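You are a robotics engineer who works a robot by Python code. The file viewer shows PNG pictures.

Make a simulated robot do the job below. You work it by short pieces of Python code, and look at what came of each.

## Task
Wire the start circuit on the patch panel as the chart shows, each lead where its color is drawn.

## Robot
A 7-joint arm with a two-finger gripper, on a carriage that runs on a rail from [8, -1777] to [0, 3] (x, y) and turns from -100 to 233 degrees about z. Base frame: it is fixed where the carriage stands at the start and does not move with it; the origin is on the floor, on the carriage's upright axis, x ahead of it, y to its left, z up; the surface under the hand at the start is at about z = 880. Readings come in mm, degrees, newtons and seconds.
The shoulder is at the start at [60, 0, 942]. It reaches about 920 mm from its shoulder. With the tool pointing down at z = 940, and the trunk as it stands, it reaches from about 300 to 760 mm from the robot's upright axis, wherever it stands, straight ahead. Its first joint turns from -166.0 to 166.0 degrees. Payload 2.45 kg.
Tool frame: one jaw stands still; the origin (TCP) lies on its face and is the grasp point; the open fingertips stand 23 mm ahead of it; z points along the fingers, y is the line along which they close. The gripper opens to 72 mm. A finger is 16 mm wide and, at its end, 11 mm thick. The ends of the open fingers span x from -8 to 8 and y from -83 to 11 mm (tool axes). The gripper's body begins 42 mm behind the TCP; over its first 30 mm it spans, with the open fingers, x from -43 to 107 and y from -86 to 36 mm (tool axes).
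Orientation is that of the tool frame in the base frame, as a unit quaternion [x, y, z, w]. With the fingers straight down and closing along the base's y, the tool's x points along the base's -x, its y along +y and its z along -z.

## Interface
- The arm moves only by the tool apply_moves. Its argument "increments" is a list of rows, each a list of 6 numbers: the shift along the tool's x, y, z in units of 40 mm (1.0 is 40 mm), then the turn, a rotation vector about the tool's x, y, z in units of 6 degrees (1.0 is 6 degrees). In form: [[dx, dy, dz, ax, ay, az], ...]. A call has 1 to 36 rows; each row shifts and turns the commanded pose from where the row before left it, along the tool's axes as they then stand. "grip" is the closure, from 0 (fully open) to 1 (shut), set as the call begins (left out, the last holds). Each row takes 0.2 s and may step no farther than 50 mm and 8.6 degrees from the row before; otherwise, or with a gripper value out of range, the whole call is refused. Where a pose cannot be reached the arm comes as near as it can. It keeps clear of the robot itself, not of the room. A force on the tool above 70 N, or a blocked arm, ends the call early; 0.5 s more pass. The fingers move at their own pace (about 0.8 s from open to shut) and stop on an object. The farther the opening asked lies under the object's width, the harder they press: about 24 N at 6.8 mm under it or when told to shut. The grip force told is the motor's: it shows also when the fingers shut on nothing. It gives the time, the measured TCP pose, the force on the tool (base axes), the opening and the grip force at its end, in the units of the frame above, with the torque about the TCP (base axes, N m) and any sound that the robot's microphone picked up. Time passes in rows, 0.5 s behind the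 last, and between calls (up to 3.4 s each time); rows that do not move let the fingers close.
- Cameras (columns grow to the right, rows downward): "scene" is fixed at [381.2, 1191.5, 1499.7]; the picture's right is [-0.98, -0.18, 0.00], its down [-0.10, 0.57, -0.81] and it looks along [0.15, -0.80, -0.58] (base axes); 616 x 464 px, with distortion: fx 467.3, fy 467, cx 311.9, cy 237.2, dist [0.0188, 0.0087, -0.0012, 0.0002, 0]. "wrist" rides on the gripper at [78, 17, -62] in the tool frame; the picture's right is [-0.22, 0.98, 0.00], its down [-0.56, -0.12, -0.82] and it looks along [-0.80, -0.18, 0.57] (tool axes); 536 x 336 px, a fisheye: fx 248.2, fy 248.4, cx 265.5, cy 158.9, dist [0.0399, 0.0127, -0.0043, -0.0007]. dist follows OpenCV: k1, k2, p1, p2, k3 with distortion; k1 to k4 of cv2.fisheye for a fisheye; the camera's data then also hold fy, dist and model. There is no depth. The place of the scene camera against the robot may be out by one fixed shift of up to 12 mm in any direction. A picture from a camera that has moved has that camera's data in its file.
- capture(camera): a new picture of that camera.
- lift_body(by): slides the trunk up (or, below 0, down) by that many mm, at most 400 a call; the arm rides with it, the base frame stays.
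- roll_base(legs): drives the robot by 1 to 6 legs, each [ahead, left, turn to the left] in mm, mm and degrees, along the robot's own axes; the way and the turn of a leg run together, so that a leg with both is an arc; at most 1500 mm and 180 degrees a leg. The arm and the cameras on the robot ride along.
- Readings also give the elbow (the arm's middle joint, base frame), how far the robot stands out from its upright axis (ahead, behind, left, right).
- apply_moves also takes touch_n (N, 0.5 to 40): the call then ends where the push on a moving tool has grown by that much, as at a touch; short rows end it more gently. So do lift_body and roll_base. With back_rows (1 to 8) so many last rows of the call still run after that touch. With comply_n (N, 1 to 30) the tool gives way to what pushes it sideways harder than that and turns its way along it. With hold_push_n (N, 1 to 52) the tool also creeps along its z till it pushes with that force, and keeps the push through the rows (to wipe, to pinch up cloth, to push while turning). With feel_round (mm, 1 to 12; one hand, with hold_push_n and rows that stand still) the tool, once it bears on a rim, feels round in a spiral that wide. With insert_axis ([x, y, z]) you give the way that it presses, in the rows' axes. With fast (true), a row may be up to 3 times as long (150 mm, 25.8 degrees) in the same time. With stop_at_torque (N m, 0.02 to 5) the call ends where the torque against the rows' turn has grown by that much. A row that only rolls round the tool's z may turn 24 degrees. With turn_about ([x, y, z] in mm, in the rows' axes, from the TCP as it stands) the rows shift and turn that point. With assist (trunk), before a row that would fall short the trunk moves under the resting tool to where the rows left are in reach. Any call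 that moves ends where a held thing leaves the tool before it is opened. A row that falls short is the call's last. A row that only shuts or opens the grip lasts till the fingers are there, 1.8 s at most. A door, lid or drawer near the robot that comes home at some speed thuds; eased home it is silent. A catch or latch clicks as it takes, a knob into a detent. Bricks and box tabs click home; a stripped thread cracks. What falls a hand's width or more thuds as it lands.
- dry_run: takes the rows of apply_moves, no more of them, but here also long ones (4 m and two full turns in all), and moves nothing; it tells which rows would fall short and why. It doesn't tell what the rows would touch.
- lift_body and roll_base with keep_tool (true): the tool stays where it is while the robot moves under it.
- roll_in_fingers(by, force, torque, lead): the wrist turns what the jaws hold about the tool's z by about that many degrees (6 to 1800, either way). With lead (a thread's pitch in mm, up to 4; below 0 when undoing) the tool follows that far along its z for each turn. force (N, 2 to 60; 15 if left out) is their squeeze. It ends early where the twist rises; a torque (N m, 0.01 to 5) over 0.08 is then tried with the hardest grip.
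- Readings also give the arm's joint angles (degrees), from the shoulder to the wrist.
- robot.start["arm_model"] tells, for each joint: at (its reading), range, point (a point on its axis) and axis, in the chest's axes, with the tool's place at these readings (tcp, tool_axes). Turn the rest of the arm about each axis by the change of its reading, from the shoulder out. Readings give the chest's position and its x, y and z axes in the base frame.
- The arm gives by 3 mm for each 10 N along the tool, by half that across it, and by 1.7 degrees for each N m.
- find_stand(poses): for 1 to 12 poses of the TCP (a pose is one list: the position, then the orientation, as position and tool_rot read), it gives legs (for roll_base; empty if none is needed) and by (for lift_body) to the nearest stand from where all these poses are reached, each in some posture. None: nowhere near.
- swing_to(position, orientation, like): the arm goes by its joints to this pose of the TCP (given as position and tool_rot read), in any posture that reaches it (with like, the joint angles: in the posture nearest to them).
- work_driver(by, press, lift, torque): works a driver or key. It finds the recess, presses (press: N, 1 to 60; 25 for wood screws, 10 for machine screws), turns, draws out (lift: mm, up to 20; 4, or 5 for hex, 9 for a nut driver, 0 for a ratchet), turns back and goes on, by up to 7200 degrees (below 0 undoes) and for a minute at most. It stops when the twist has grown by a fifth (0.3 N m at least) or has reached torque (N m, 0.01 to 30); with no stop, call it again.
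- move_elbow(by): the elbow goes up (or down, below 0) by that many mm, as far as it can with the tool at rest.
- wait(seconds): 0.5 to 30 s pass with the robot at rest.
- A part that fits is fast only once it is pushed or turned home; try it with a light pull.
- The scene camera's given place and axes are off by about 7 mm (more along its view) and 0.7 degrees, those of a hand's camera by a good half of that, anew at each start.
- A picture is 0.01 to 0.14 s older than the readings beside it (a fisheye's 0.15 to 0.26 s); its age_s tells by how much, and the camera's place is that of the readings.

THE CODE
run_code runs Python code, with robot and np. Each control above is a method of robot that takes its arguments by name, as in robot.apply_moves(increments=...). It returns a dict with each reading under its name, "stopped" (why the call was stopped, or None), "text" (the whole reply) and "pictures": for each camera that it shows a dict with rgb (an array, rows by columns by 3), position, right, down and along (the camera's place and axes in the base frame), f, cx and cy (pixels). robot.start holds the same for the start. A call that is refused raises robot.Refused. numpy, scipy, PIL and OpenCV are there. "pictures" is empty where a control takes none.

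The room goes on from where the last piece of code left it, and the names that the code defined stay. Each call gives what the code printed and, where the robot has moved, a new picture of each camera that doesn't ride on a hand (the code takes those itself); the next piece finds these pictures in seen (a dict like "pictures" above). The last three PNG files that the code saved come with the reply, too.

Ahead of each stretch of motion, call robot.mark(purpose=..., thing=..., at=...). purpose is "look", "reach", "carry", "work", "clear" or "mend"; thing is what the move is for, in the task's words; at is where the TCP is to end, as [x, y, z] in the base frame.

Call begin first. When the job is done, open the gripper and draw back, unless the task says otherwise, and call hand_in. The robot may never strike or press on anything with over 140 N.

Request:
begin()

```text
The code runs in /workdir/runs/start0.
time_s: 0.0
position: [492.9, -50.2, 1192.0]
tool_rot: [-0.001, 1.0, 0.0, 0.0]
ft_force: [-0.7, 0.2, 0.7]
moment: [-0.01, 0.03, -0.02]
gripper_width: 71.8
gripper_force: 0.1
joint angles: [-3.2, 10.7, -12.3, 79.3, -33.2, 109.8, -44.3]
elbow: [173.9, -2.0, 1333.3]
trunk travel left (down, up): [-425.0, 165.0]
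robot x, y, heading: [0.5, -0.2, -0.2]
stands out: [558.0, 228.0, 229.0, 1988.0]
chest position: [-0.1, 0.1, 941.3]
chest axes: [[1.0, 0.0, 0.0], [0.0, 1.0, 0.0], [0.0, 0.0, 1.0]]
at 0 s; pictures: scene
```

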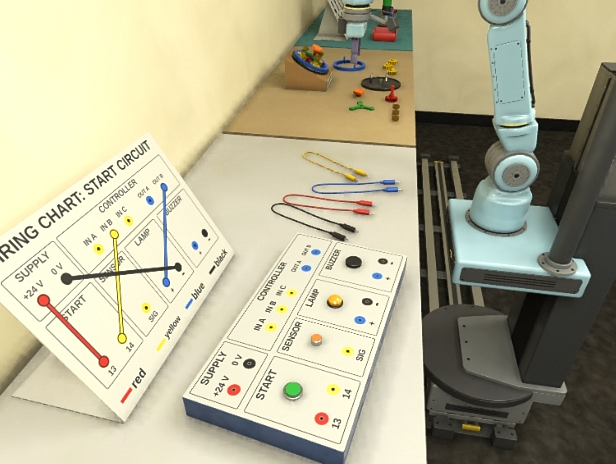

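```python
from PIL import Image
import cv2
print(robot.start.keys())
print({k:v for k,v in robot.start.items() if k not in ('pictures','text')})
p=robot.start['pictures']['scene']
print({k:v for k,v in p.items() if k!='rgb'})
w=robot.capture(camera='wrist')
print(w.keys())
pw=w['pictures']['wrist']
print({k:v for k,v in pw.items() if k!='rgb'})
Image.fromarray(p['rgb']).resize((1848,1392),Image.LANCZOS).save('scene0.png')
Image.fromarray(pw['rgb']).resize((1608,1008),Image.LANCZOS).save('wrist0.png')
```

```text
dict_keys(['stopped', 'text', 'time_s', 'position', 'tool_rot', 'ft_force', 'moment', 'gripper_width', 'gripper_force', 'joint angles', 'elbow', 'trunk travel left (down, up)', 'robot x, y, heading', 'stands out', 'chest position', 'chest axes', 'pictures', 'arm_model'])
{'stopped': None, 'time_s': 0.0, 'position': [492.9, -50.2, 1192.0], 'tool_rot': [-0.001, 1.0, 0.0, 0.0], 'ft_force': [-0.7, 0.2, 0.7], 'moment': [-0.01, 0.03, -0.02], 'gripper_width': 71.8, 'gripper_force': 0.1, 'joint angles': [-3.2, 10.7, -12.3, 79.3, -33.2, 109.8, -44.3], 'elbow': [173.9, -2.0, 1333.3], 'trunk travel left (down, up)': [-425.0, 165.0], 'robot x, y, heading': [0.5, -0.2, -0.2], 'stands out': [558.0, 228.0, 229.0, 1988.0], 'chest position': [-0.1, 0.1, 941.3], 'chest axes': [[1.0, 0.0, 0.0], [0.0, 1.0, 0.0], [0.0, 0.0, 1.0]], 'arm_model': {'at': [-3.24, 10.74, -12.29, 79.27, -33.16, 109.81, -44.27], 'range': [[-164.0, 164.0], [-84.0, 118.0], [-147.0, 147.0], [2.0, 147.0], [-164.0, 164.0], [-164.0, 164.0], [-172.0, 172.0]], 'point': [[60.0, 0.0, -168.4], [60.0, 0.0, 0.0], [82.7, 1.3, 119.6], [172.7, -1.8, 391.8], [275.2, -16.2, 430.5], [493.0, -50.0, 431.3], [493.0, -50.0, 361.3]], 'axis': [[0.0, 0.0, -1.0], [-0.0564, 0.9984, 0.0], [0.1861, 0.0105, 0.9825], [0.1536, 0.9873, -0.0397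], [0.9881, -0.1535, 0.004], [0.6045, 0.62, -0.5001], [0.0, 0.0001, -1.0]], 'slides': [False, False, False, False, False, False, False], 'tcp': [493.0, -50.0, 249.7], 'tool_axes': [[-1.0, 0.0001, 0.0], [0.0001, 1.0, 0.0001], [0.0, 0.0001, -1.0]]}}
{'position': array([ 381.2, 1191.5, 1499.7]), 'right': array([-0.9837, -0.1797,  0.    ]), 'down': array([-0.1043,  0.5712, -0.8142]), 'along': array([ 0.1463, -0.8009, -0.5806]), 'f': 467.3, 'cx': 311.9, 'cy': 237.2, 'fy': 467.0, 'dist': array([ 0.0188,  0.0087, -0.0012,  0.0002,  0.    ]), 'model': 'radial', 'age_s': 0.02}
dict_keys(['stopped', 'text', 'taken', 'pictures'])
{'position': array([ 414.1,  -33.7, 1255.1]), 'right': array([0.2166, 0.9762, 0.0014]), 'down': array([ 0.559 , -0.1252,  0.8196]), 'along': array([ 0.8004, -0.1768, -0.5729]), 'f': 248.2, 'cx': 265.5, 'cy': 158.9, 'fy': 248.4, 'dist': array([ 0.0399,  0.0127, -0.0043, -0.0007]), 'model': 'fisheye', 'age_s': 0.223}
at 0 s; pictures: scene0.png, wrist0.png
```

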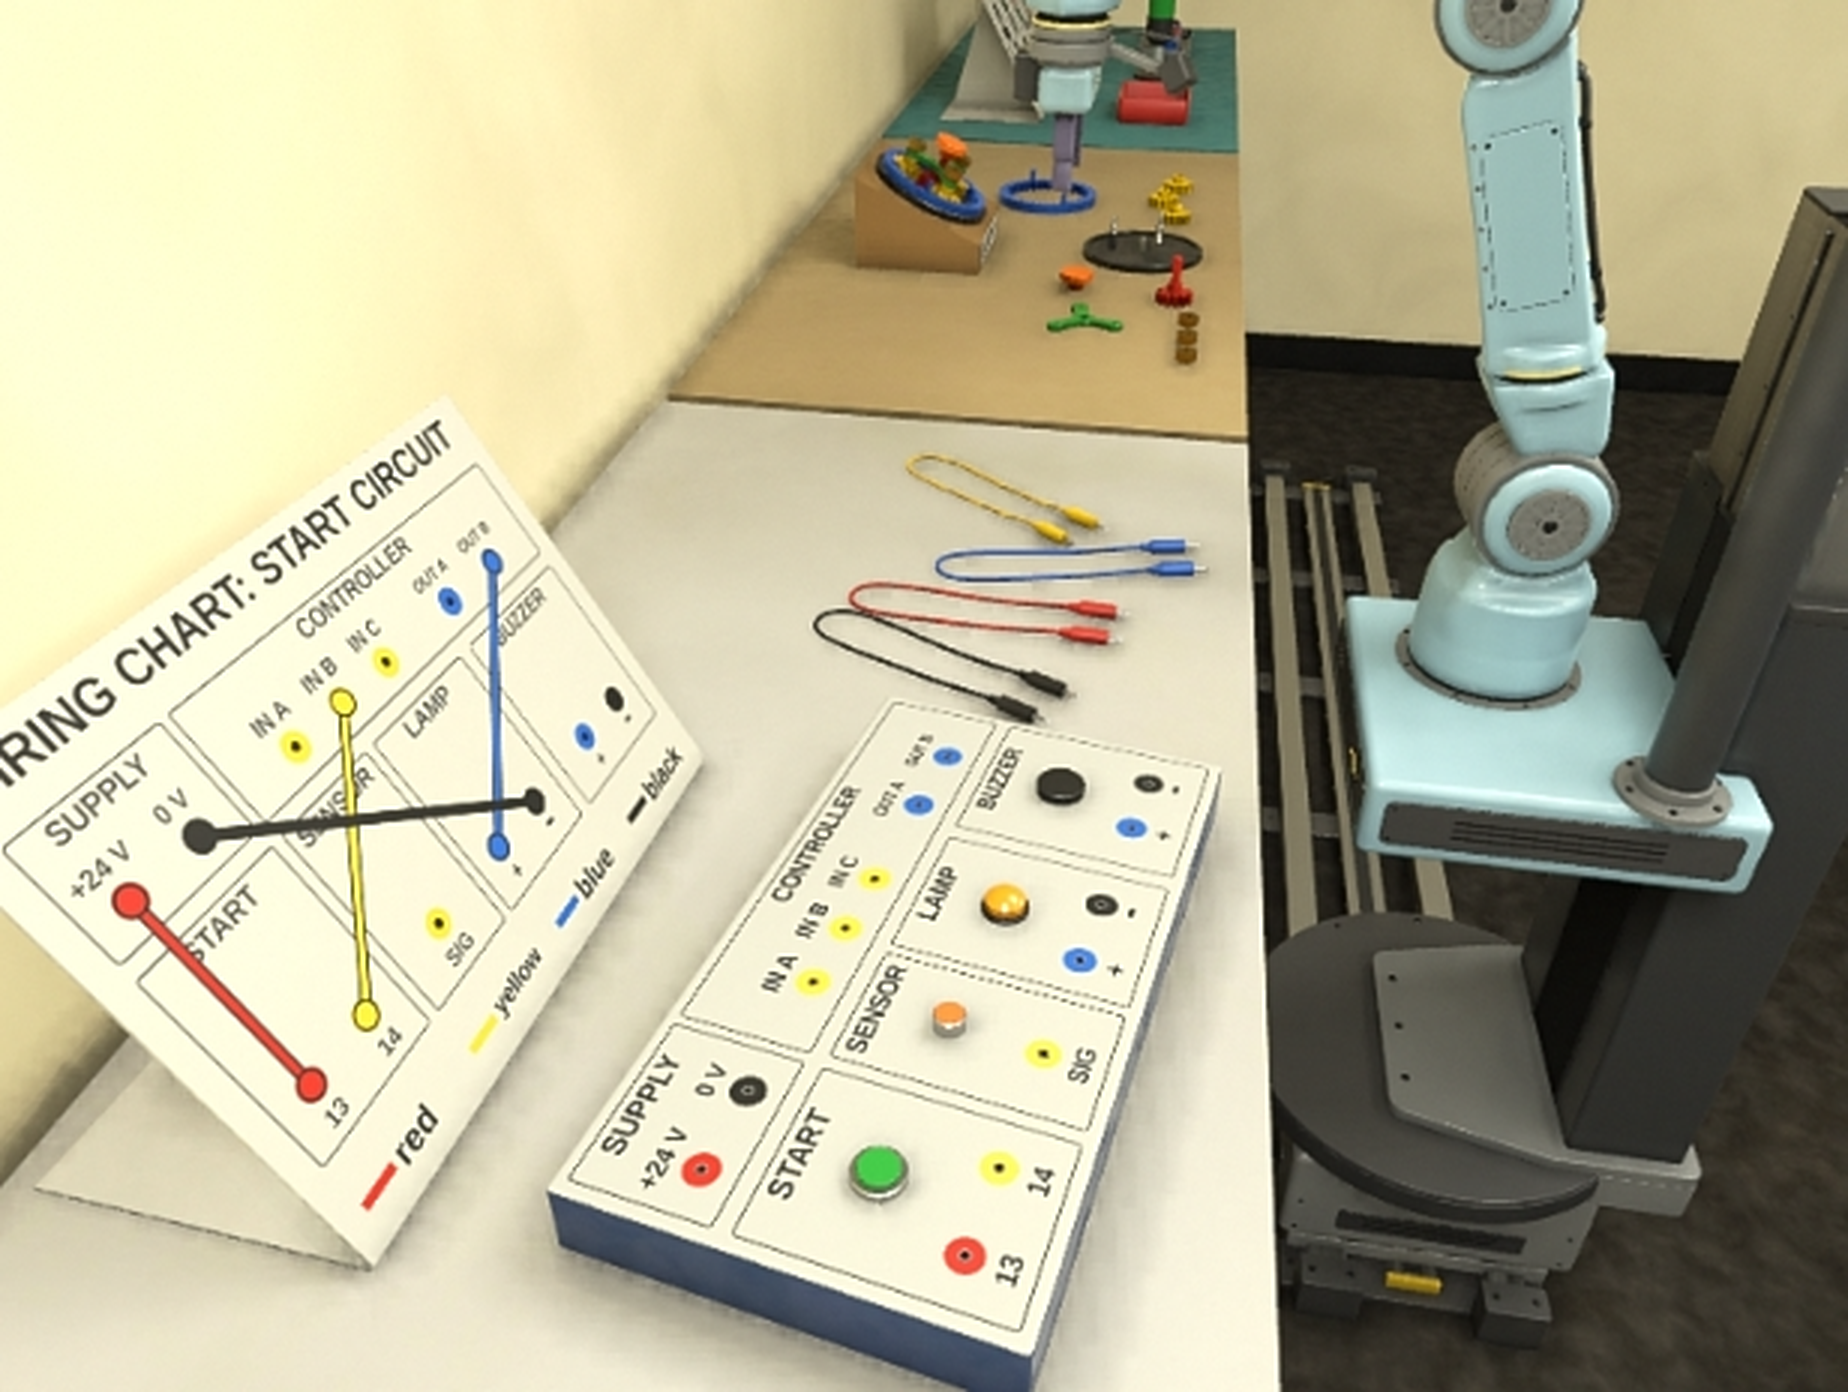

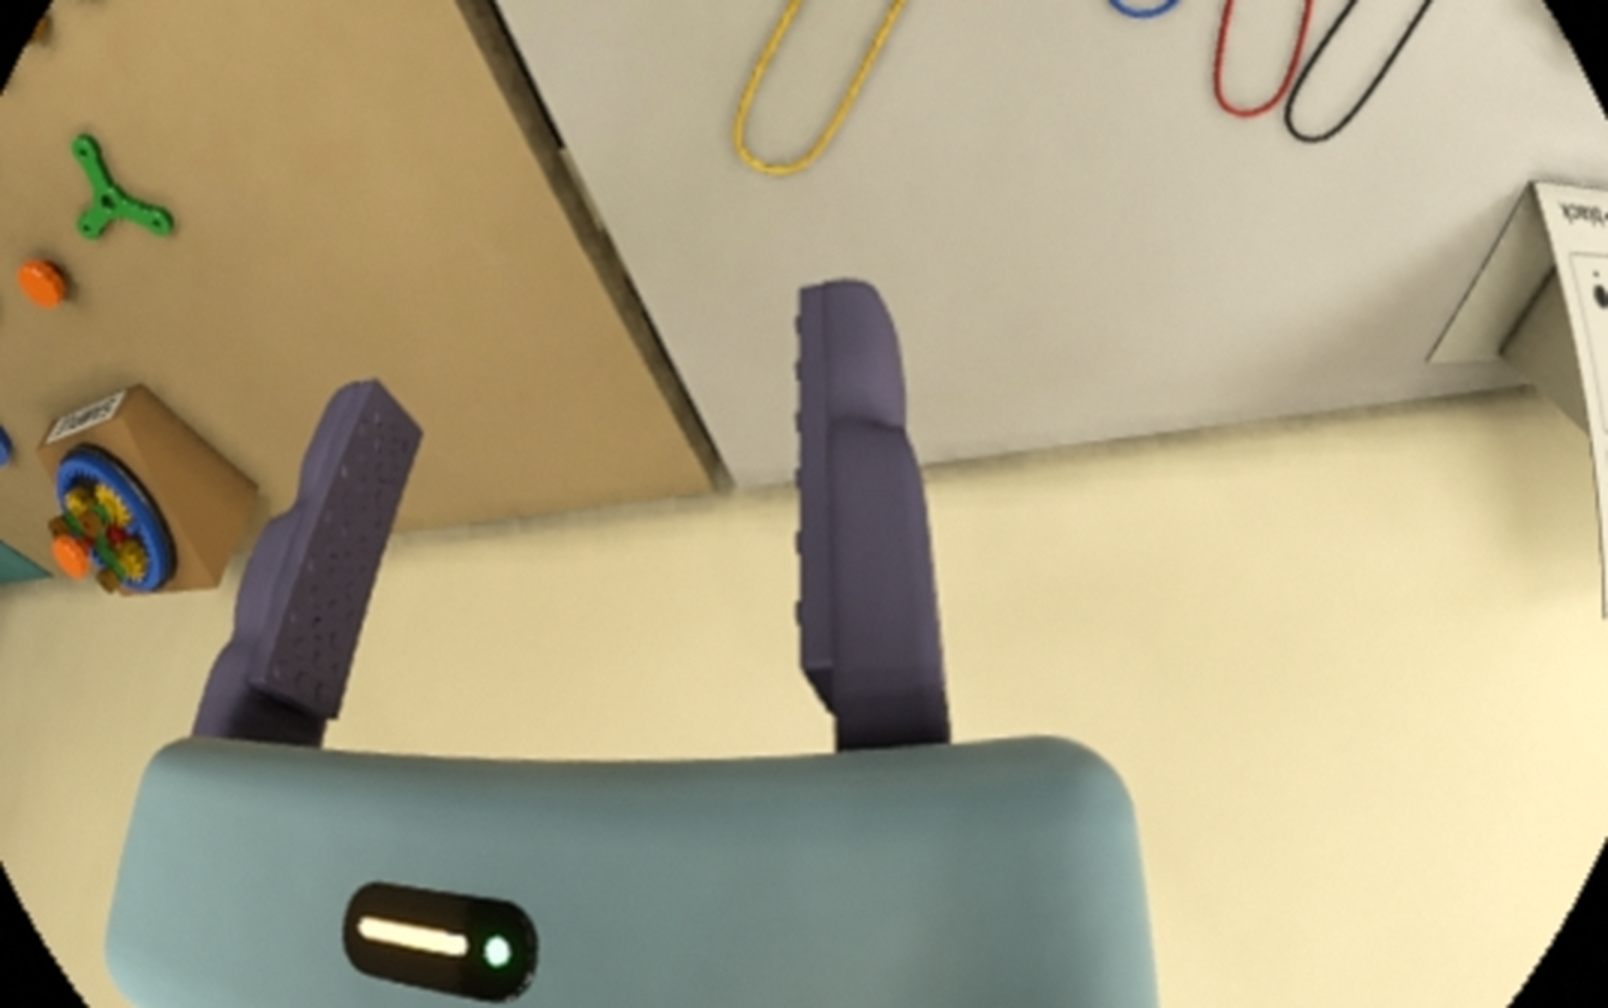

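```python
from scipy.spatial.transform import Rotation as Rot
np.set_printoptions(precision=2,suppress=True,linewidth=160)
def KD(p):
    K=np.array([[p['f'],0,p['cx']],[0,p['fy'],p['cy']],[0,0,1.]])
    return K,np.array(p['dist'],float)
def camR(p):
    M=np.array([p['right'],p['down'],p['along']],float).T
    U,S,Vt=np.linalg.svd(M); return U@Vt
def ray(p,uv):
    K,D=KD(p); a=np.array(uv,float).reshape(1,1,2)
    if p['model']=='fisheye': n=cv2.fisheye.undistortPoints(a,K,D)
    else: n=cv2.undistortPoints(a,K,D)
    v=np.array([n[0,0,0],n[0,0,1],1.]); v=camR(p)@v
    return v/np.linalg.norm(v)
def onz(p,uv,z):
    v=ray(p,uv); o=np.array(p['position'],float); return o+v*(z-o[2])/v[2]
def proj(p,X):
    K,D=KD(p); X=np.array(X,float).reshape(-1,3); c=(X-p['position'])@camR(p)
    if p['model']=='fisheye':
        r=np.hypot(c[:,0],c[:,1]); th=np.arctan2(r,c[:,2]); td=th*(1+D[0]*th**2+D[1]*th**4+D[2]*th**6+D[3]*th**8)
        s=td/np.maximum(r,1e-9)
        return np.c_[K[0,0]*c[:,0]*s+K[0,2],K[1,1]*c[:,1]*s+K[1,2]]
    return cv2.projectPoints(c.reshape(-1,1,3),np.zeros(3),np.zeros(3),K,D)[0].reshape(-1,2)
def crop(p,box,s,name,grid=10,pts=None):
    from PIL import ImageDraw
    rgb=p['rgb'] if isinstance(p,dict) else p
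    x0,y0,x1,y1=box
    im=Image.fromarray(rgb).crop(box).resize(((x1-x0)*s,(y1-y0)*s),Image.BICUBIC)
    d=ImageDraw.Draw(im)
    if grid:
        for x in range((x0//grid+1)*grid,x1,grid):
            X=(x-x0+.5)*s; d.line([(X,0),(X,8)],fill=(255,0,255)); d.text((X+2,8),str(x),fill=(255,0,255))
        for y in range((y0//grid+1)*grid,y1,grid):
            Y=(y-y0+.5)*s; d.line([(0,Y),(8,Y)],fill=(255,0,255)); d.text((10,Y-5),str(y),fill=(255,0,255))
    if pts is not None:
        for u,v in pts:
            X=(u-x0+.5)*s;Y=(v-y0+.5)*s; d.line([(X-4,Y),(X+4,Y)],fill=(0,255,0)); d.line([(X,Y-4),(X,Y+4)],fill=(0,255,0))
    if name: im.save(name)
    return im
S0=p
# average several scene pictures
ims=[robot.capture(camera='scene')['pictures']['scene']['rgb'].astype(float) for i in range(8)]
S0=dict(p); S0['rgb']=np.mean(ims,0).round().astype(np.uint8)
R0=Rot.from_quat(robot.start['tool_rot']).as_matrix(); P0=np.array(robot.start['position'])
tp=[[0,0,0],[0,0,23],[78,17,-62],[107,17,-42],[107,17,-72],[-43,0,-42],[-43,0,-72],[0,36,-42],[0,-86,-42]]
pts=proj(S0,[P0+R0@np.array(t) for t in tp]); print(pts)
crop(S0,(320,0,420,75),14,'a.png',pts=pts)
crop(S0,(260,140,420,250),10,'b.png')
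crop(S0,(170,225,420,464),6,'c.png')
```

```text
[[356.6   51.64]
 [356.08  61.08]
 [389.79  27.69]
 [401.07  37.08]
 [402.52  23.56]
 [340.36  33.15]
 [340.8   19.99]
 [356.08  37.2 ]
 [360.86  26.39]]
at 0 s; pictures: a.png, b.png, c.png
```

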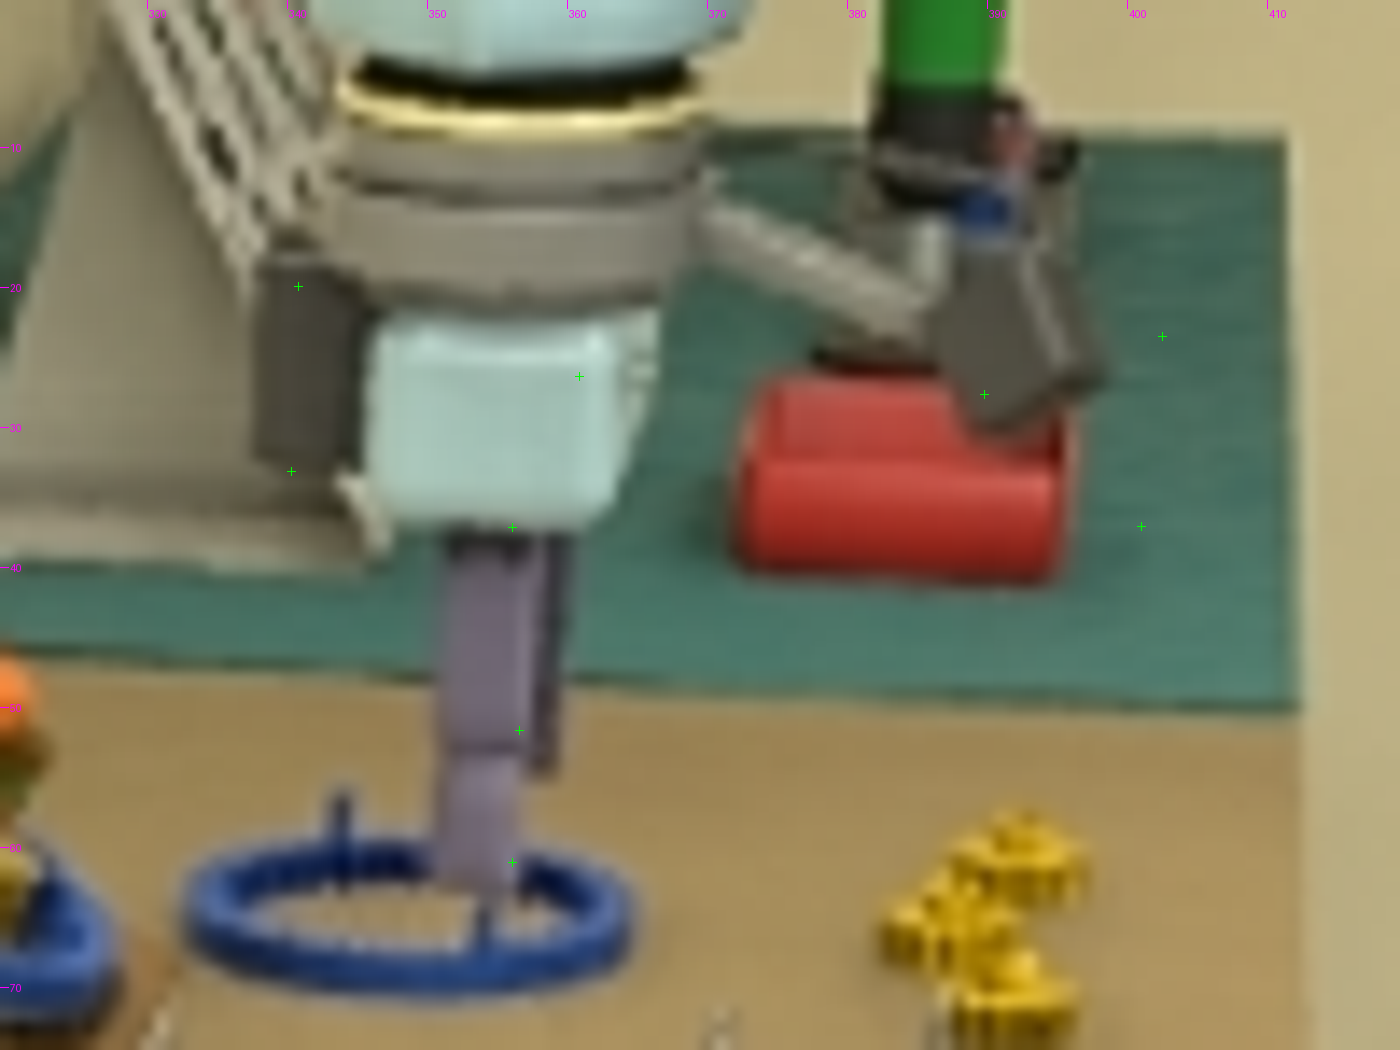

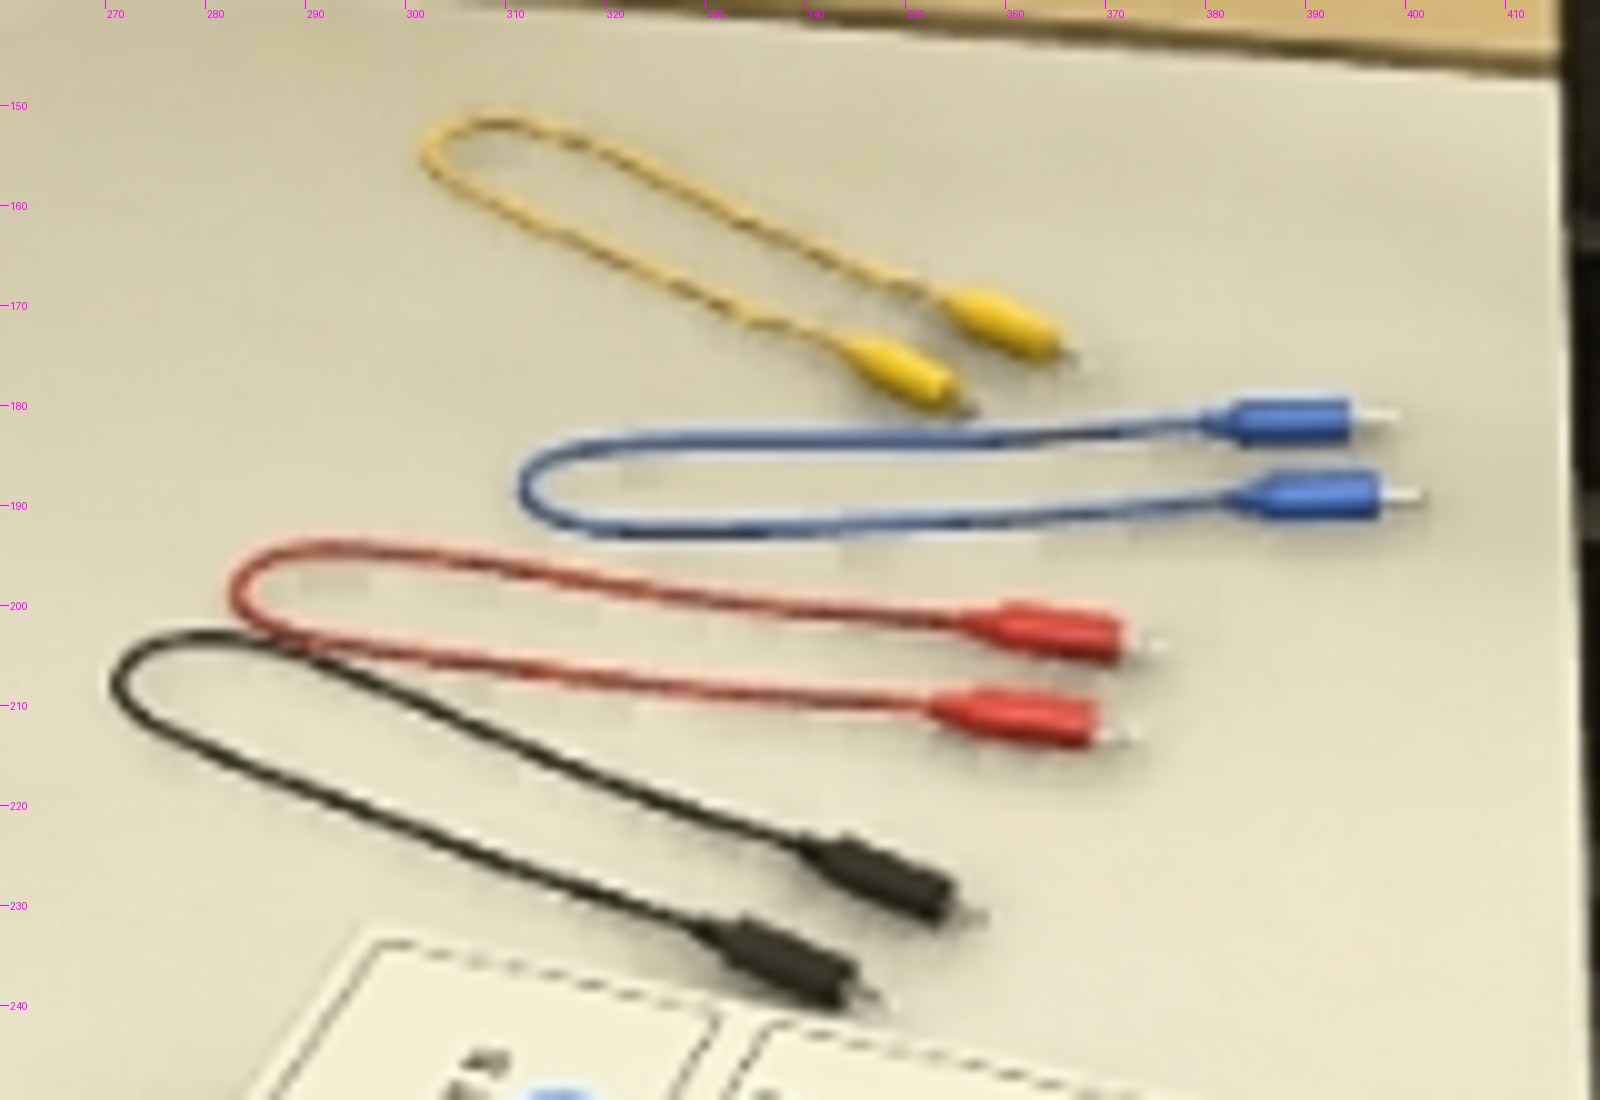

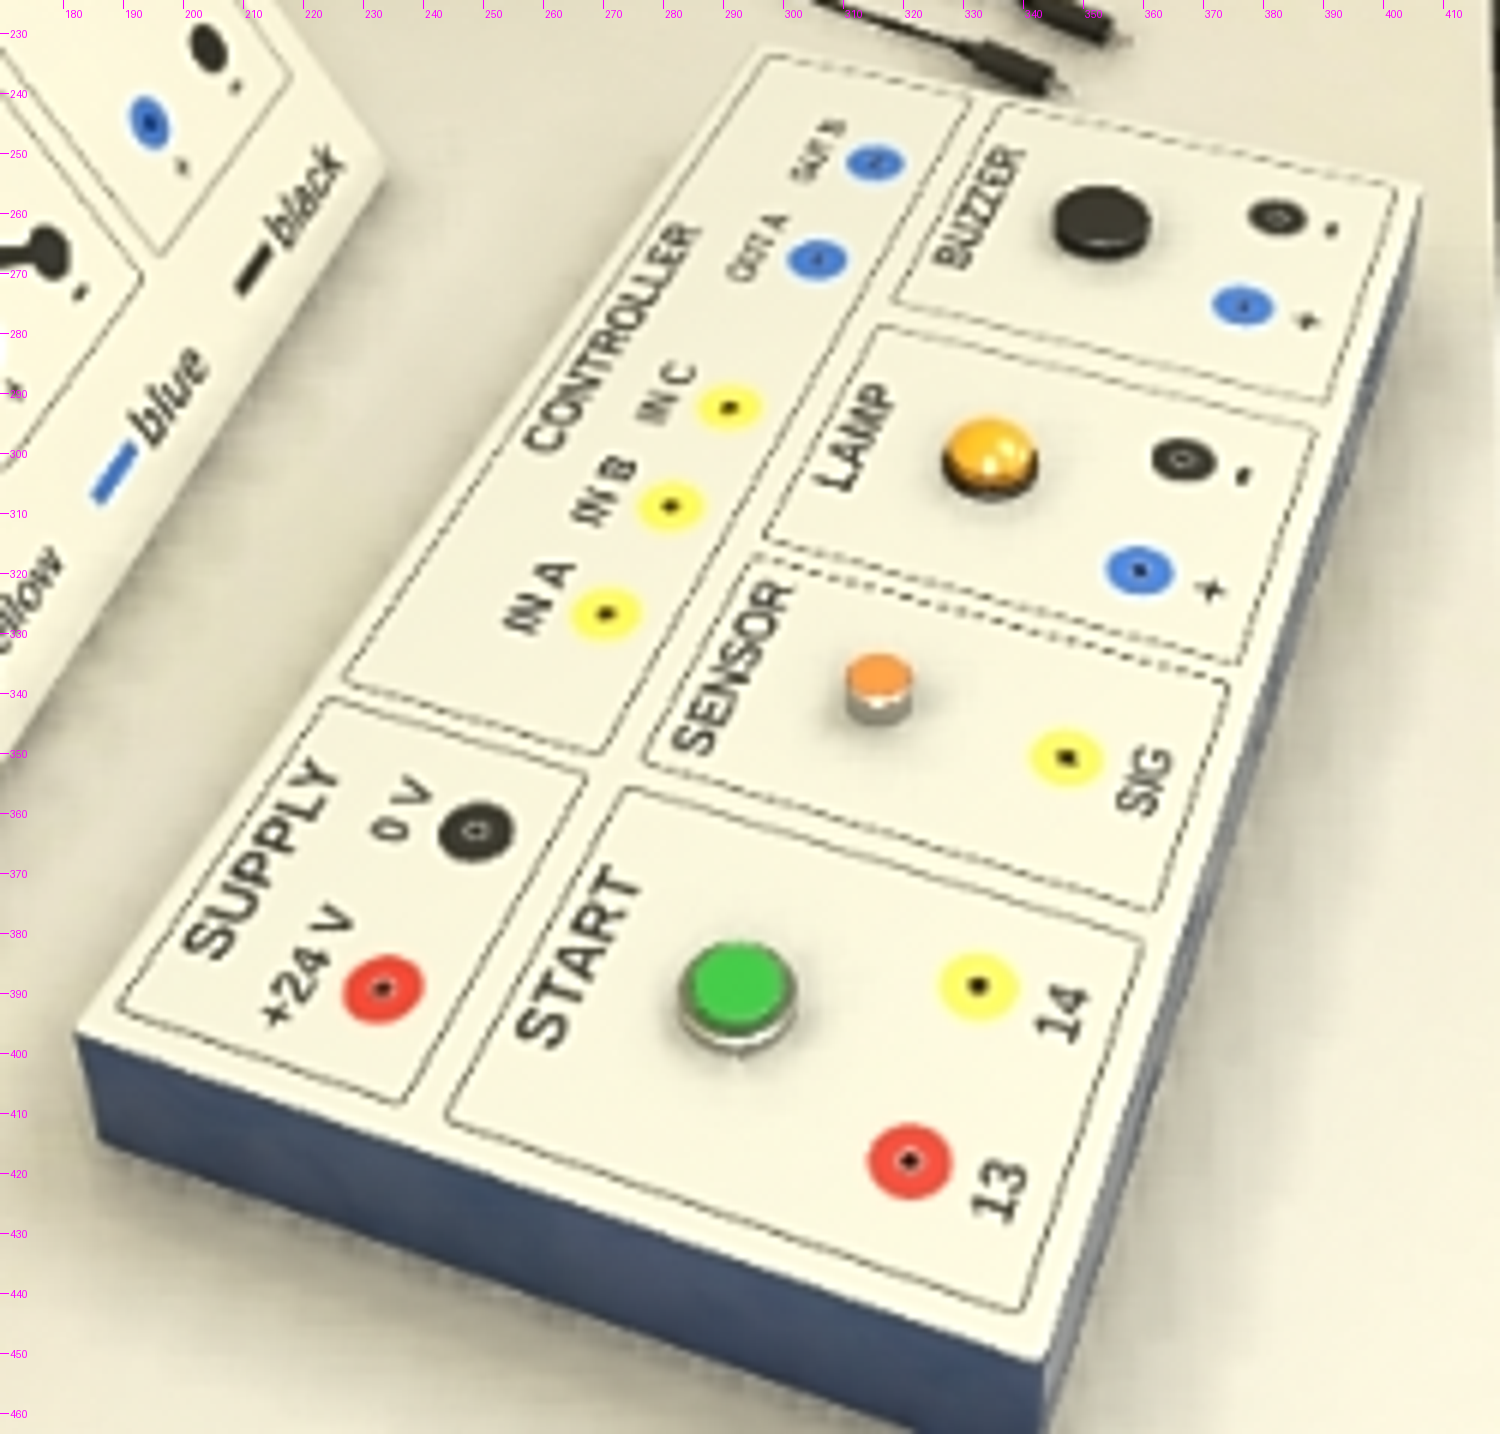

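```python
def c2p(X,Y,box,s): return (X/s+box[0]-.5,Y/s+box[1]-.5)
bb=(260,140); cb=(170,225)
plug_px={'yel_far':[(930,295),(1060,350),(1090,364)],'yel_near':[(835,347),(955,398),(980,413)],
'blu_far':[(1200,423),(1350,420),(1400,415)],'blu_near':[(1225,498),(1380,495),(1428,495)],
'red_far':[(955,622),(1120,640),(1165,645)],'red_near':[(928,708),(1095,725),(1140,737)],
'blk_far':[(795,845),(945,902),(988,918)],'blk_near':[(695,928),(848,985),(885,998)]}
for k,v in plug_px.items():
    X=[onz(S0,c2p(*q,bb,10),886) for q in v]
    d=X[1]-X[0]
    print(k,X[0],X[1],X[2],'len',np.linalg.norm(d).round(1),np.linalg.norm(X[2]-X[1]).round(1),'dir',np.degrees(np.arctan2(d[1],d[0])).round(1))
for k,q in {'yel':(430,150),'blu':(520,490),'red':(235,590),'blk':(118,680)}.items(): print(k,onz(S0,c2p(*q,bb,10),882))
# panel height
b=onz(S0,c2p(100,1140,cb,6),880); print('corner bottom',b)
for h in (910,915,920,925,930): print(h,onz(S0,c2p(76,1030,cb,6),h))
jack_px={'24V':(383,989),'0V':(476,831),'INA':(605,613),'INB':(670,506),'INC':(729,407),'OUTA':(817,260),'OUTB':(875,162),'13':(909,1161),'14':(978,986),'SIG':(1067,757),'L+':(1139,570),'L-':(1183,459),'B+':(1243,306),'B-':(1277,217)}
for k,q in jack_px.items(): print(k,onz(S0,c2p(*q,cb,6),920))
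for q in [(76,1030),(1043,1360),(1423,187),(757,40)]: print('corner',onz(S0,c2p(*q,cb,6),920))
for k,q in {'start':(738,1005),'sensor':(879,700),'lamp':(990,470),'buzz':(1101,232)}.items(): print(k,onz(S0,c2p(*q,cb,6),920))
for q in [(372,1268),(705,765),(35,1188),(1247,440),(1280,1390),(670,400)]: print('tbl',onz(S0,(q[0]/3-.5,q[1]/3-.5),880))
for z in (1000,1050,1100,1150): print(onz(S0,(447/3,398/3),z))
```

```text
yel_far [482.37  -4.16 886.  ] [443.13  22.4  886.  ] [434.24  29.15 886.  ] len 47.4 11.2 dir 145.9
yel_near [504.95  31.79 886.  ] [468.91  55.35 886.  ] [461.32  62.62 886.  ] len 43.1 10.5 dir 146.8
blu_far [402.13  57.63 886.  ] [362.25  48.74 886.  ] [349.02  43.5  886.  ] len 40.9 14.2 dir -167.4
blu_near [393.01  97.51 886.  ] [352.88  88.65 886.  ] [340.43  86.41 886.  ] len 41.1 12.7 dir -167.6
red_far [456.38 173.11 886.  ] [414.65 174.4  886.  ] [403.35 174.8  886.  ] len 41.7 11.3 dir 178.2
red_near [458.58 214.95 886.  ] [417.55 215.42 886.  ] [406.33 218.92 886.  ] len 41.0 11.8 dir 179.3
blk_far [482.69 280.8  886.  ] [445.4  298.05 886.  ] [434.97 302.75 886.  ] len 41.1 11.4 dir 155.2
blk_near [500.71 318.83 886.  ] [463.37 334.89 886.  ] [454.57 338.39 886.  ] len 40.6 9.5 dir 156.7
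yel [642.26 -79.4  882.  ]
blu [578.09 119.61 882.  ]
red [640.91 183.89 882.  ]
blk [659.62 231.88 882.  ]
corner bottom [639.59 817.48 880.  ]
910 [644.85 808.14 910.  ]
915 [642.61 811.39 915.  ]
920 [640.37 814.64 920.  ]
925 [638.14 817.89 925.  ]
930 [635.9  821.15 930.  ]
24V [571.45 790.45 920.  ]
0V [563.03 739.99 920.  ]
INA [549.47 659.85 920.  ]
INB [541.42 615.11 920.  ]
INC [533.66 570.1  920.  ]
OUTA [520.71 495.67 920.  ]
OUTB [511.28 440.26 920.  ]
13 [437.46 813.61 920.  ]
14 [428.68 763.59 920.  ]
SIG [415.79 688.18 920.  ]
L+ [403.71 616.27 920.  ]
L- [395.29 568.15 920.  ]
B+ [382.51 493.99 920.  ]
B- [374.54 446.02 920.  ]
corner [640.37 814.64 920.  ]
corner [401.12 855.6  920.  ]
corner [327.14 420.82 920.  ]
corner [566.09 375.94 920.  ]
start [485.22 779.47 920.  ]
sensor [468.3  677.61 920.  ]
lamp [451.32 583.22 920.  ]
buzz [431.21 464.48 920.  ]
tbl [724.61 845.26 880.  ]
tbl [690.97 430.57 880.  ]
tbl [916.35 832.58 880.  ]
tbl [ 307.4  -204.69  880.  ]
tbl [289.97 828.28 880.  ]
tbl [ 934.97 -196.62  880.  ]
[1021.03  107.87 1000.  ]
[ 957.01  216.3  1050.  ]
[ 892.99  324.73 1100.  ]
[ 828.96  433.16 1150.  ]
at 0 s; pictures: none, as the robot has not moved
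```

```python
W0=pw
for k,q in {'yel':(780,172),'blu':(1143,15),'red':(1245,115),'blk':(1310,138),'chart':(1533,183)}.items(): print(k,onz(W0,(q[0]/3-.5,q[1]/3-.5),882))
print(proj(S0,[[0,0,0],[0,0,250],[60,0,942],[173.9,-2,1333]]))
def Rins(az,a,opt):
    # az: horizontal heading of tool z; a: elevation of the tool axis
    az=np.radians(az);a=np.radians(a)
    z=np.array([np.cos(az)*np.cos(a),np.sin(az)*np.cos(a),-np.sin(a)])
    xup=np.array([np.cos(az)*np.sin(a),np.sin(az)*np.sin(a),np.cos(a)])
    x=xup if opt==1 else -xup
    return np.array([x,np.cross(z,x),z]).T
J={k:onz(S0,c2p(*q,cb,6),920) for k,q in jack_px.items()}
for k in ['24V','13','14','0V','INB']:
  for opt,a in [(2,55),(1,35),(1,20),(1,0)]:
    az=np.degrees(np.arctan2(J[k][1],J[k][0]))
    R=Rins(az,a,opt); P=J[k]+[0,0,22]-R@np.array([0,-6,15])
    try:
        r=robot.find_stand(poses=[list(P)+list(Rot.from_matrix(R).as_quat())])
        print(k,opt,a,r['text'] if isinstance(r,dict) else r)
    except robot.Refused as e: print(k,opt,a,'ref',e)
```

```text
yel [636.65 -93.03 882.  ]
blu [570.73 112.72 882.  ]
red [635.64 181.2  882.  ]
blk [653.52 229.95 882.  ]
chart [691.46 442.17 882.  ]
[[468.12 390.82]
 [481.99 345.77]
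 [514.11 163.52]
 [505.3   -5.21]]
24V 2 55 legs: None
by: None
24V 1 35 legs: None
by: None
24V 1 20 legs: None
by: None
24V 1 0 legs: None
by: None
13 2 55 legs: None
by: None
13 1 35 legs: None
by: None
13 1 20 legs: [[0.0, 0.0, 30.0]]
by: 0.0
13 1 0 legs: [[0.0, 0.0, 15.0]]
by: 0.0
14 2 55 legs: None
by: None
14 1 35 legs: [[0.0, 0.0, 15.0]]
by: 100.0
14 1 20 legs: [[0.0, 0.0, 15.0]]
by: 0.0
14 1 0 legs: [[0.0, 0.0, 15.0]]
by: 0.0
0V 2 55 legs: None
by: None
0V 1 35 legs: None
by: None
0V 1 20 legs: [[0.0, 0.0, 30.0]]
by: 0.0
0V 1 0 legs: [[0.0, 0.0, 15.0]]
by: 0.0
INB 2 55 legs: []
by: 100.0
INB 1 35 legs: []
by: 100.0
INB 1 20 legs: []
by: 0.0
INB 1 0 legs: []
by: 0.0
at 0 s; pictures: scene
```

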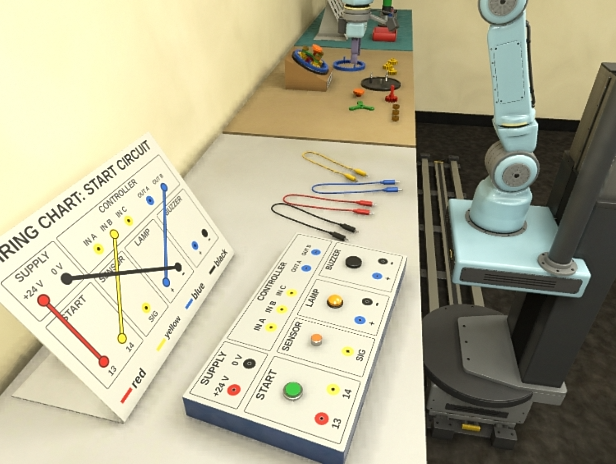

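```python
from scipy.optimize import least_squares
AM=robot.start['arm_model']
q_at=np.array(AM['at']); QP=np.array(AM['point']); QA=np.array(AM['axis']); QA/=np.linalg.norm(QA,axis=1)[:,None]
QR=np.array(AM['range']); TCP0=np.array(AM['tcp']); TA0=np.array(AM['tool_axes']).T
def rod(a,t):
    K=np.array([[0,-a[2],a[1]],[a[2],0,-a[0]],[-a[1],a[0],0]]); return np.eye(3)+np.sin(t)*K+(1-np.cos(t))*K@K
def Rz(d): return rod([0,0,1],np.radians(d))
def fk(q,head=0,cz=941.3,cxy=(0,0),full=False):
    R=Rz(head); t=np.array([cxy[0],cxy[1],cz]); pts=[]
    for i in range(7):
        pts.append(R@QP[i]+t)
        Ri=rod(QA[i],np.radians(q[i]-q_at[i])); t=t+R@(QP[i]-Ri@QP[i]); R=R@Ri
    if full: return R@TCP0+t,R@TA0,np.array(pts)
    return R@TCP0+t,R@TA0
for q4 in (2,5,8,10,12,15,20,25,30,35,40):
    q=q_at.copy(); q[3]=q4; P,R,pts=fk(q,full=True); print(q4,np.linalg.norm(pts[5]-pts[1]).round(1))
def rows_to(P0,R0,P1,R1):
    return list(R0.T@(P1-P0)/40)+list(np.degrees(Rot.from_matrix(R0.T@R1).as_rotvec())/6)
# how far does the controller accept? straight ahead, as if the carriage faced the jack
for a in (0,20,25,30):
  for dist in (940,955,965,975,985):
    R=Rins(0,a,1); P=np.array([dist,0,944.])-R@np.array([0,-6,17])
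    r=robot.dry_run(increments=[rows_to(P0,R0,P,R)])
    print(a,dist,r['text'].replace('\n',' | '))
```

```text
2 731.2
5 732.6
8 733.5
10 733.9
12 734.0
15 733.8
20 732.3
25 729.4
30 725.2
35 719.6
40 712.7
0 940 every row is in reach
0 955 every row is in reach
0 965 every row is in reach
0 975 every row is in reach
0 985 every row is in reach
20 940 every row is in reach
20 955 every row is in reach
20 965 every row is in reach
20 975 every row is in reach
20 985 would fall short: row 1 (row 1: the arm is stretched; short by 12.0 mm and 4.0 degrees; no clear posture reaches the last pose from here; with assist the robot looks for a place from which the rows are in reach)
25 940 every row is in reach
25 955 every row is in reach
25 965 every row is in reach
25 975 would fall short: row 1 (row 1: joint 7 at its end (1 is at the shoulder); short by 8.0 mm and 2.0 degrees; the last pose is in reach with the trunk moved by 100.0 mm; with assist the robot looks for a place from which the rows are in reach)
25 985 would fall short: row 1 (row 1: the arm is stretched; short by 21.0 mm and 7.0 degrees; no clear posture reaches the last pose from here; with assist the robot looks for a place from which the rows are in reach)
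30 940 every row is in reach
30 955 every row is in reach
30 965 would fall short: row 1 (row 1: joint 7 at its end (1 is at the shoulder); short by 8.0 mm and 3.0 degrees; the last pose is in reach with the trunk moved by 50.0 mm; with assist the robot looks for a place from which the rows are in reach)
30 975 would fall short: row 1 (row 1: joint 7 at its end (1 is at the shoulder); short by 21.0 mm and 7.0 degrees; no clear posture reaches the last pose from here; with assist the robot looks for a place from which the rows are in reach)
30 985 would fall short: row 1 (row 1: the arm is stretched; short by 34.0 mm and 11.0 degrees; no clear posture reaches the last pose from here; with assist the robot looks for a place from which the rows are in reach)
at 0 s; pictures: scene
```

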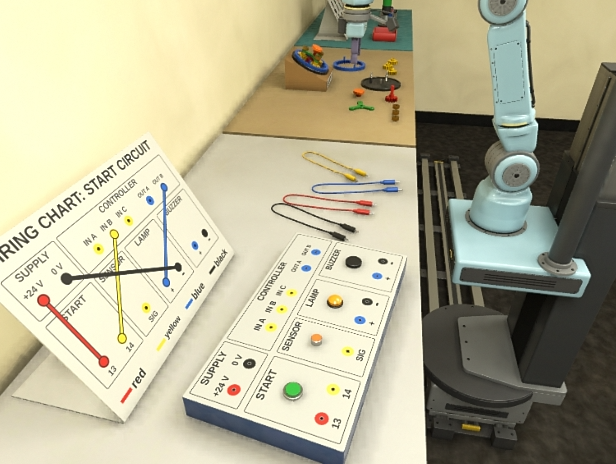

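```python
def Rpick(dirdeg,a,opt=1):
    d=np.array([np.cos(np.radians(dirdeg)),np.sin(np.radians(dirdeg)),0]); u=np.array([0,0,1.]); a=np.radians(a)
    z=d*np.sin(a)-u*np.cos(a)
    x=(-d*np.cos(a)-u*np.sin(a)) if opt==1 else (d*np.cos(a)+u*np.sin(a))
    return np.array([x,np.cross(z,x),z]).T
def ik(P,R,q0,head=0,cz=941.3,w3=0.02,q3=0):
    def f(q):
        p,r=fk(q,head,cz); return np.r_[(p-P),100*Rot.from_matrix(r@R.T).as_rotvec(),w3*(q[2]-q3)]
    s=least_squares(f,q0); e=f(s.x); return s.x,np.linalg.norm(e[:3]),np.linalg.norm(e[3:6])/100*57.3
def allik(P,R,head,cz):
    out=[]
    for q6 in (90,-90,30,-30):
      for q5 in (-150,-60,30,120):
        for q7 in (-120,0,120):
            q,e,er=ik(P,R,[0,40,0,50,q5,q6,q7],head,cz)
            q=(q+180)%360-180
            if e<3 and q[3]>0 and abs(q[0])<90 and not any(np.abs(q-o).max()<5 for o in out): out.append(q)
    return out
H=54;CZ=1010
R=Rpick(179,20); P=np.array([435,212,886])-R@np.array([0,-6,20])
print('pick',*allik(P,R,H,CZ),sep='\n')
for k,a in (('24V',20),('13',25),('0V',25),('14',25),('INB',25),('L+',25),('L-',25),('OUTB',25)):
    az=np.degrees(np.arctan2(J[k][1],J[k][0])); R=Rins(az,a,1); P=J[k]+[-5,-4,24]-R@np.array([0,-6,20])
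    print(k,round(az,1),*allik(P,R,H,CZ),sep='\n')
for nm,pp,dd in (('yel',(480,48),147),('blu',(372,93),-168),('blk',(460,290),156)):
    R=Rpick(dd,25); P=np.array([*pp,886])-R@np.array([0,-6,20]); print(nm,*allik(P,R,H,CZ),sep='\n')
```

```text
pick
[ 35.56  36.36   0.   107.4   -9.73  64.99 176.16]
[  35.54   36.36    0.    107.41 -154.38  -64.99   31.51]
24V
54.1
[   0.18   74.28    0.     34.88 -160.23   -1.04  -19.36]
[  0.2   74.28   0.    34.87  19.78   1.04 159.59]
13
61.7
[  -8.13   62.6     0.     58.31 -178.18    6.83   -5.05]
[ -8.12  62.6    0.    58.29   5.15  -6.83 178.46]
0V
52.7
[  1.74  63.55   0.    56.16 173.42   5.45   3.63]
[   1.75   63.55    0.     56.14   -3.98   -5.44 -173.51]
14
60.7
[ -7.01  55.3    0.    75.   176.66  17.69  -5.38]
[  -7.     55.3     0.     74.99    5.52  -17.68 -176.45]
INB
48.6
[  6.4   48.64   0.    90.55 170.59  28.02  -5.46]
[   6.41   48.65    0.     90.53    4.79  -28.02 -171.21]
L+
56.8
[ -2.65  40.85   0.   109.53 169.21  41.08 -10.52]
[  -2.64   40.85    0.    109.51   10.41  -41.08 -169.28]
L-
55.2
[ -0.8   37.3    0.   118.7  167.02  47.71 -12.25]
[  -0.78   37.3     0.    118.68   11.94  -47.71 -167.3 ]
OUTB
40.7
[ 15.88  36.15   0.   121.79 163.4   50.04 -11.71]
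[  15.89   36.15    0.    121.77    9.65  -50.04 -165.42]
yel
[ 59.79  39.15   0.   102.87  -7.19  71.9  178.81]
[  59.77   39.15    0.    102.88 -147.3   -71.9    38.7 ]
blu
[ -85.9  -101.34  -70.1   121.57 -152.74  180.    169.67]
[  46.37   30.93    0.    121.58 -165.8   -61.37   13.99]
[ 46.39  30.93   0.   121.57 -18.87  61.38 160.91]
[ -85.9  -101.34  -70.1   121.57 -152.74 -180.    169.67]
blk
[  32.08   41.54    0.     97.51    0.71   71.19 -166.96]
[  32.06   41.54    0.     97.52 -139.88  -71.19   52.45]
at 0 s; pictures: none, as the robot has not moved
```

```python
def wrap(q): return (np.array(q)+180)%360-180
def iks(P,R,head,cz,q3,sgn):
    best=None
    for q5 in (-120,0,120):
      for q7 in (-120,0,120):
        az=np.degrees(np.arctan2(P[1],P[0]))
        q,e,er=ik(P,R,[head-az,45,q3,70,q5,60*sgn,q7],head,cz,w3=.2,q3=q3); q=wrap(q)
        if q[5]*sgn>0 and q[3]>0 and e<2: return q,e
    return None,None
CZ=1010
for nm,pp,dd,a in (('red',(435,212),179,20),('yel',(480,48),147,25),('blu',(372,93),-168,25),('blk',(460,290),156,25)):
    R=Rpick(dd,a); P=np.array([*pp,886])-R@np.array([0,-6,20])
    for q3 in (-40,-20,20,40):
        qa,_=iks(P,R,H,CZ,q3,1); qb,_=iks(P,R,H,CZ,q3,-1)
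        print(nm,q3,qa.round(),qb[4:].round(),fk(qa,H,CZ,full=True)[2][3].round())
for k,a in (('24V',20),('13',25),('14',25)):
  for daz in (-10,0,10):
    az=np.degrees(np.arctan2(J[k][1],J[k][0]))+daz; R=Rins(az,a,1); P=J[k]+[-5,-4,24]-R@np.array([0,-6,20])
    for q3 in (-40,40):
        qa,_=iks(P,R,H,CZ,q3,1); qb,_=iks(P,R,H,CZ,q3,-1)
        if qa is not None: print(k,daz,q3,qa.round(),qb[4:].round(),fk(qa,H,CZ,full=True)[2][3].round())
```

```text
red -40 [  8.  43. -40. 107.  12.  75. 148.] [-125.  -75.   10.] [ 259.  247. 1287.]
red -20 [ 21.  38. -20. 107.   2.  68. 163.] [-141.  -68.   20.] [ 276.  188. 1308.]
red 20 [  50.   38.   20.  107.  -23.   65. -171.] [-168.  -65.   44.] [ 311.   81. 1308.]
red 40 [  63.   43.   40.  107.  -39.   68. -157.] [179. -68.  60.] [ 333.   24. 1287.]
yel -40 [ 33.  46. -40. 103.  13.  84. 151.] [-119.  -84.   20.] [ 335.  138. 1271.]
yel -20 [ 46.  41. -20. 103.   3.  76. 166.] [-134.  -76.   28.] [ 326.   77. 1294.]
yel 20 [  74.   41.   20.  103.  -20.   70. -168.] [-161.  -70.   51.] [ 315.  -38. 1294.]
yel 40 [  87.   46.   40.  103.  -35.   72. -155.] [-175.  -72.   66.] [ 311.  -99. 1271.]
blu -40 [ 16.  37. -40. 122.   3.  66. 133.] [-141.  -66.  -11.] [ 263.  195. 1315.]
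blu -20 [ 31.  32. -20. 122.  -8.  62. 148.] [-154.  -62.    2.] [ 268.  134. 1333.]
blu 20 [ 62.  32.  20. 122. -30.  63. 173.] [-176.  -63.   27.] [ 282.   27. 1333.]
blu 40 [  77.   37.   40.  122.  -44.   68. -175.] [173. -68.  42.] [ 293.  -33. 1315.]
blk -40 [  6.  48. -40.  98.  20.  87. 166.] [-109.  -88.   37.] [ 271.  270. 1258.]
blk -20 [ 19.  43. -20.  98.  11.  77. 180.] [-125.  -77.   43.] [ 291.  213. 1282.]
blk 20 [  45.   43.   20.   98.  -13.   68. -153.] [-155.  -68.   64.] [ 334.  107. 1282.]
blk 40 [  58.   48.   40.   98.  -29.   69. -139.] [-172.  -69.   79.] [ 359.   51. 1258.]
24V -10 -40 [ -12.   78.  -40.   33.   34.    7. -177.] [-143.   -7.    7.] [ 224.  406. 1062.]
24V -10 40 [   7.   78.   40.   33. -119.   28. -108.] [ 75. -28.  86.] [ 292.  361. 1062.]
24V 0 -40 [-10.  78. -40.  35. 102.  15. 107.] [-71. -15. -65.] [ 236.  399. 1067.]
24V 0 40 [  10.   78.   40.   35. -108.   15. -116.] [ 79. -15.  71.] [ 308.  346. 1067.]
24V 10 -40 [ -6.  79. -40.  31. 103.  28.  97.] [-63. -28. -69.] [ 259.  386. 1057.]
24V 10 40 [ 11.  79.  40.  31. -28.   9. 162.] [156.  -9. -13.] [ 317.  340. 1057.]
13 -10 -40 [-27.  68. -40.  57. 115.   8.  99.] [-62.  -8. -77.] [ 122.  428. 1132.]
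13 -10 40 [   5.   68.   40.   57. -130.   35.  -95.] [ 68. -35. 103.] [ 272.  357. 1132.]
13 0 -40 [-24.  68. -40.  58. 118.  21.  83.] [-51. -21. -86.] [ 138.  423. 1135.]
13 0 40 [   8.   68.   40.   58. -129.   22.  -94.] [ 62. -22.  97.] [ 287.  344. 1135.]
13 10 -40 [-21.  69. -40.  57. 112.  34.  78.] [-51. -34. -85.] [ 158.  418. 1130.]
13 10 40 [  10.   69.   40.   57. -117.    8. -105.] [67. -8. 80.] [ 299.  335. 1130.]
14 -10 -40 [-30.  62. -40.  74. 154.  15.  53.] [ -18.  -15. -119.] [  98.  416. 1174.]
14 -10 40 [  10.   62.   40.   74. -143.   41.  -81.] [ 58. -41. 120.] [ 288.  323. 1174.]
14 0 -40 [-27.  62. -40.  75. 135.  28.  60.] [ -31.  -28. -106.] [ 115.  412. 1176.]
14 0 40 [  13.   62.   40.   75. -149.   28.  -75.] [ 46. -28. 120.] [ 302.  309. 1176.]
14 10 -40 [-24.  62. -40.  74. 122.  40.  60.] [-37. -40. -99.] [ 135.  409. 1173.]
14 10 40 [  16.   62.   40.   74. -160.   16.  -63.] [ 28. -16. 125.] [ 314.  297. 1173.]
at 0 s; pictures: none, as the robot has not moved
```

```python
LOG=[];PICS=[]
def st(r,show=True):
    global CUR,CP,CR
    CUR=r; CP=np.array(r['position'],float); CR=Rot.from_quat(r['tool_rot']).as_matrix(); LOG.append({k:v for k,v in r.items() if k!='pictures'})
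    if show: print('stopped',r['stopped'],'| P',CP,'F',r['ft_force'],'M',r['moment'],'w',r['gripper_width'],r['gripper_force'],'\n q',r['joint angles'],'base',r['robot x, y, heading'],'chest',r['chest position'],'t',r['time_s'])
    return r
def snap(cam,n=4):
    ps=[robot.capture(camera=cam)['pictures'][cam] for i in range(n)]
    p=dict(ps[-1]); p['rgb']=np.mean([q['rgb'].astype(float) for q in ps],0).round().astype(np.uint8)
    p['P']=CP.copy(); p['R']=CR.copy(); p['cam']=cam; p['w']=CUR['gripper_width']; PICS.append(p); return p
def show(p,name,s=3,pts=None,grid=20):
    h,w=p['rgb'].shape[:2]; crop(p,(0,0,w,h),s,name,grid=grid,pts=pts)
st(robot.start,False); W0=snap('wrist'); 
robot.mark(purpose='reach',thing='red lead',at=[430,208,905])
st(robot.roll_base(legs=[[0,0,54]])); print(CUR['text'])
W1=snap('wrist'); S1=snap('scene')
show(W1,'a.png')
```

```text
stopped None | P [ 333.2  367.  1191.5] F [-0.1, 0.1, 0.3] M [-0.02, 0.02, 0.0] w 71.8 0.1 
 q [-3.3, 10.7, -12.3, 79.3, -33.2, 109.8, -44.2] base [-1.2, 3.1, 53.7] chest [-0.1, 0.1, 941.3] t 2.6
time_s: 2.6
position: [333.2, 367.0, 1191.5]
tool_rot: [-0.451, 0.893, -0.002, 0.001]
ft_force: [-0.1, 0.1, 0.3]
moment: [-0.02, 0.02, 0.0]
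gripper_width: 71.8
gripper_force: 0.1
joint angles: [-3.3, 10.7, -12.3, 79.3, -33.2, 109.8, -44.2]
elbow: [103.9, 137.4, 1336.4]
trunk travel left (down, up): [-425.0, 165.0]
robot x, y, heading: [-1.2, 3.1, 53.7]
stands out: [558.0, 1666.0, 229.0, 1286.0]
chest position: [-0.1, 0.1, 941.3]
chest axes: [[0.5943, 0.8043, 0.0], [-0.8043, 0.5943, 0.0], [0.0, 0.0, 1.0]]
at 3 s; pictures: scene, a.png
```

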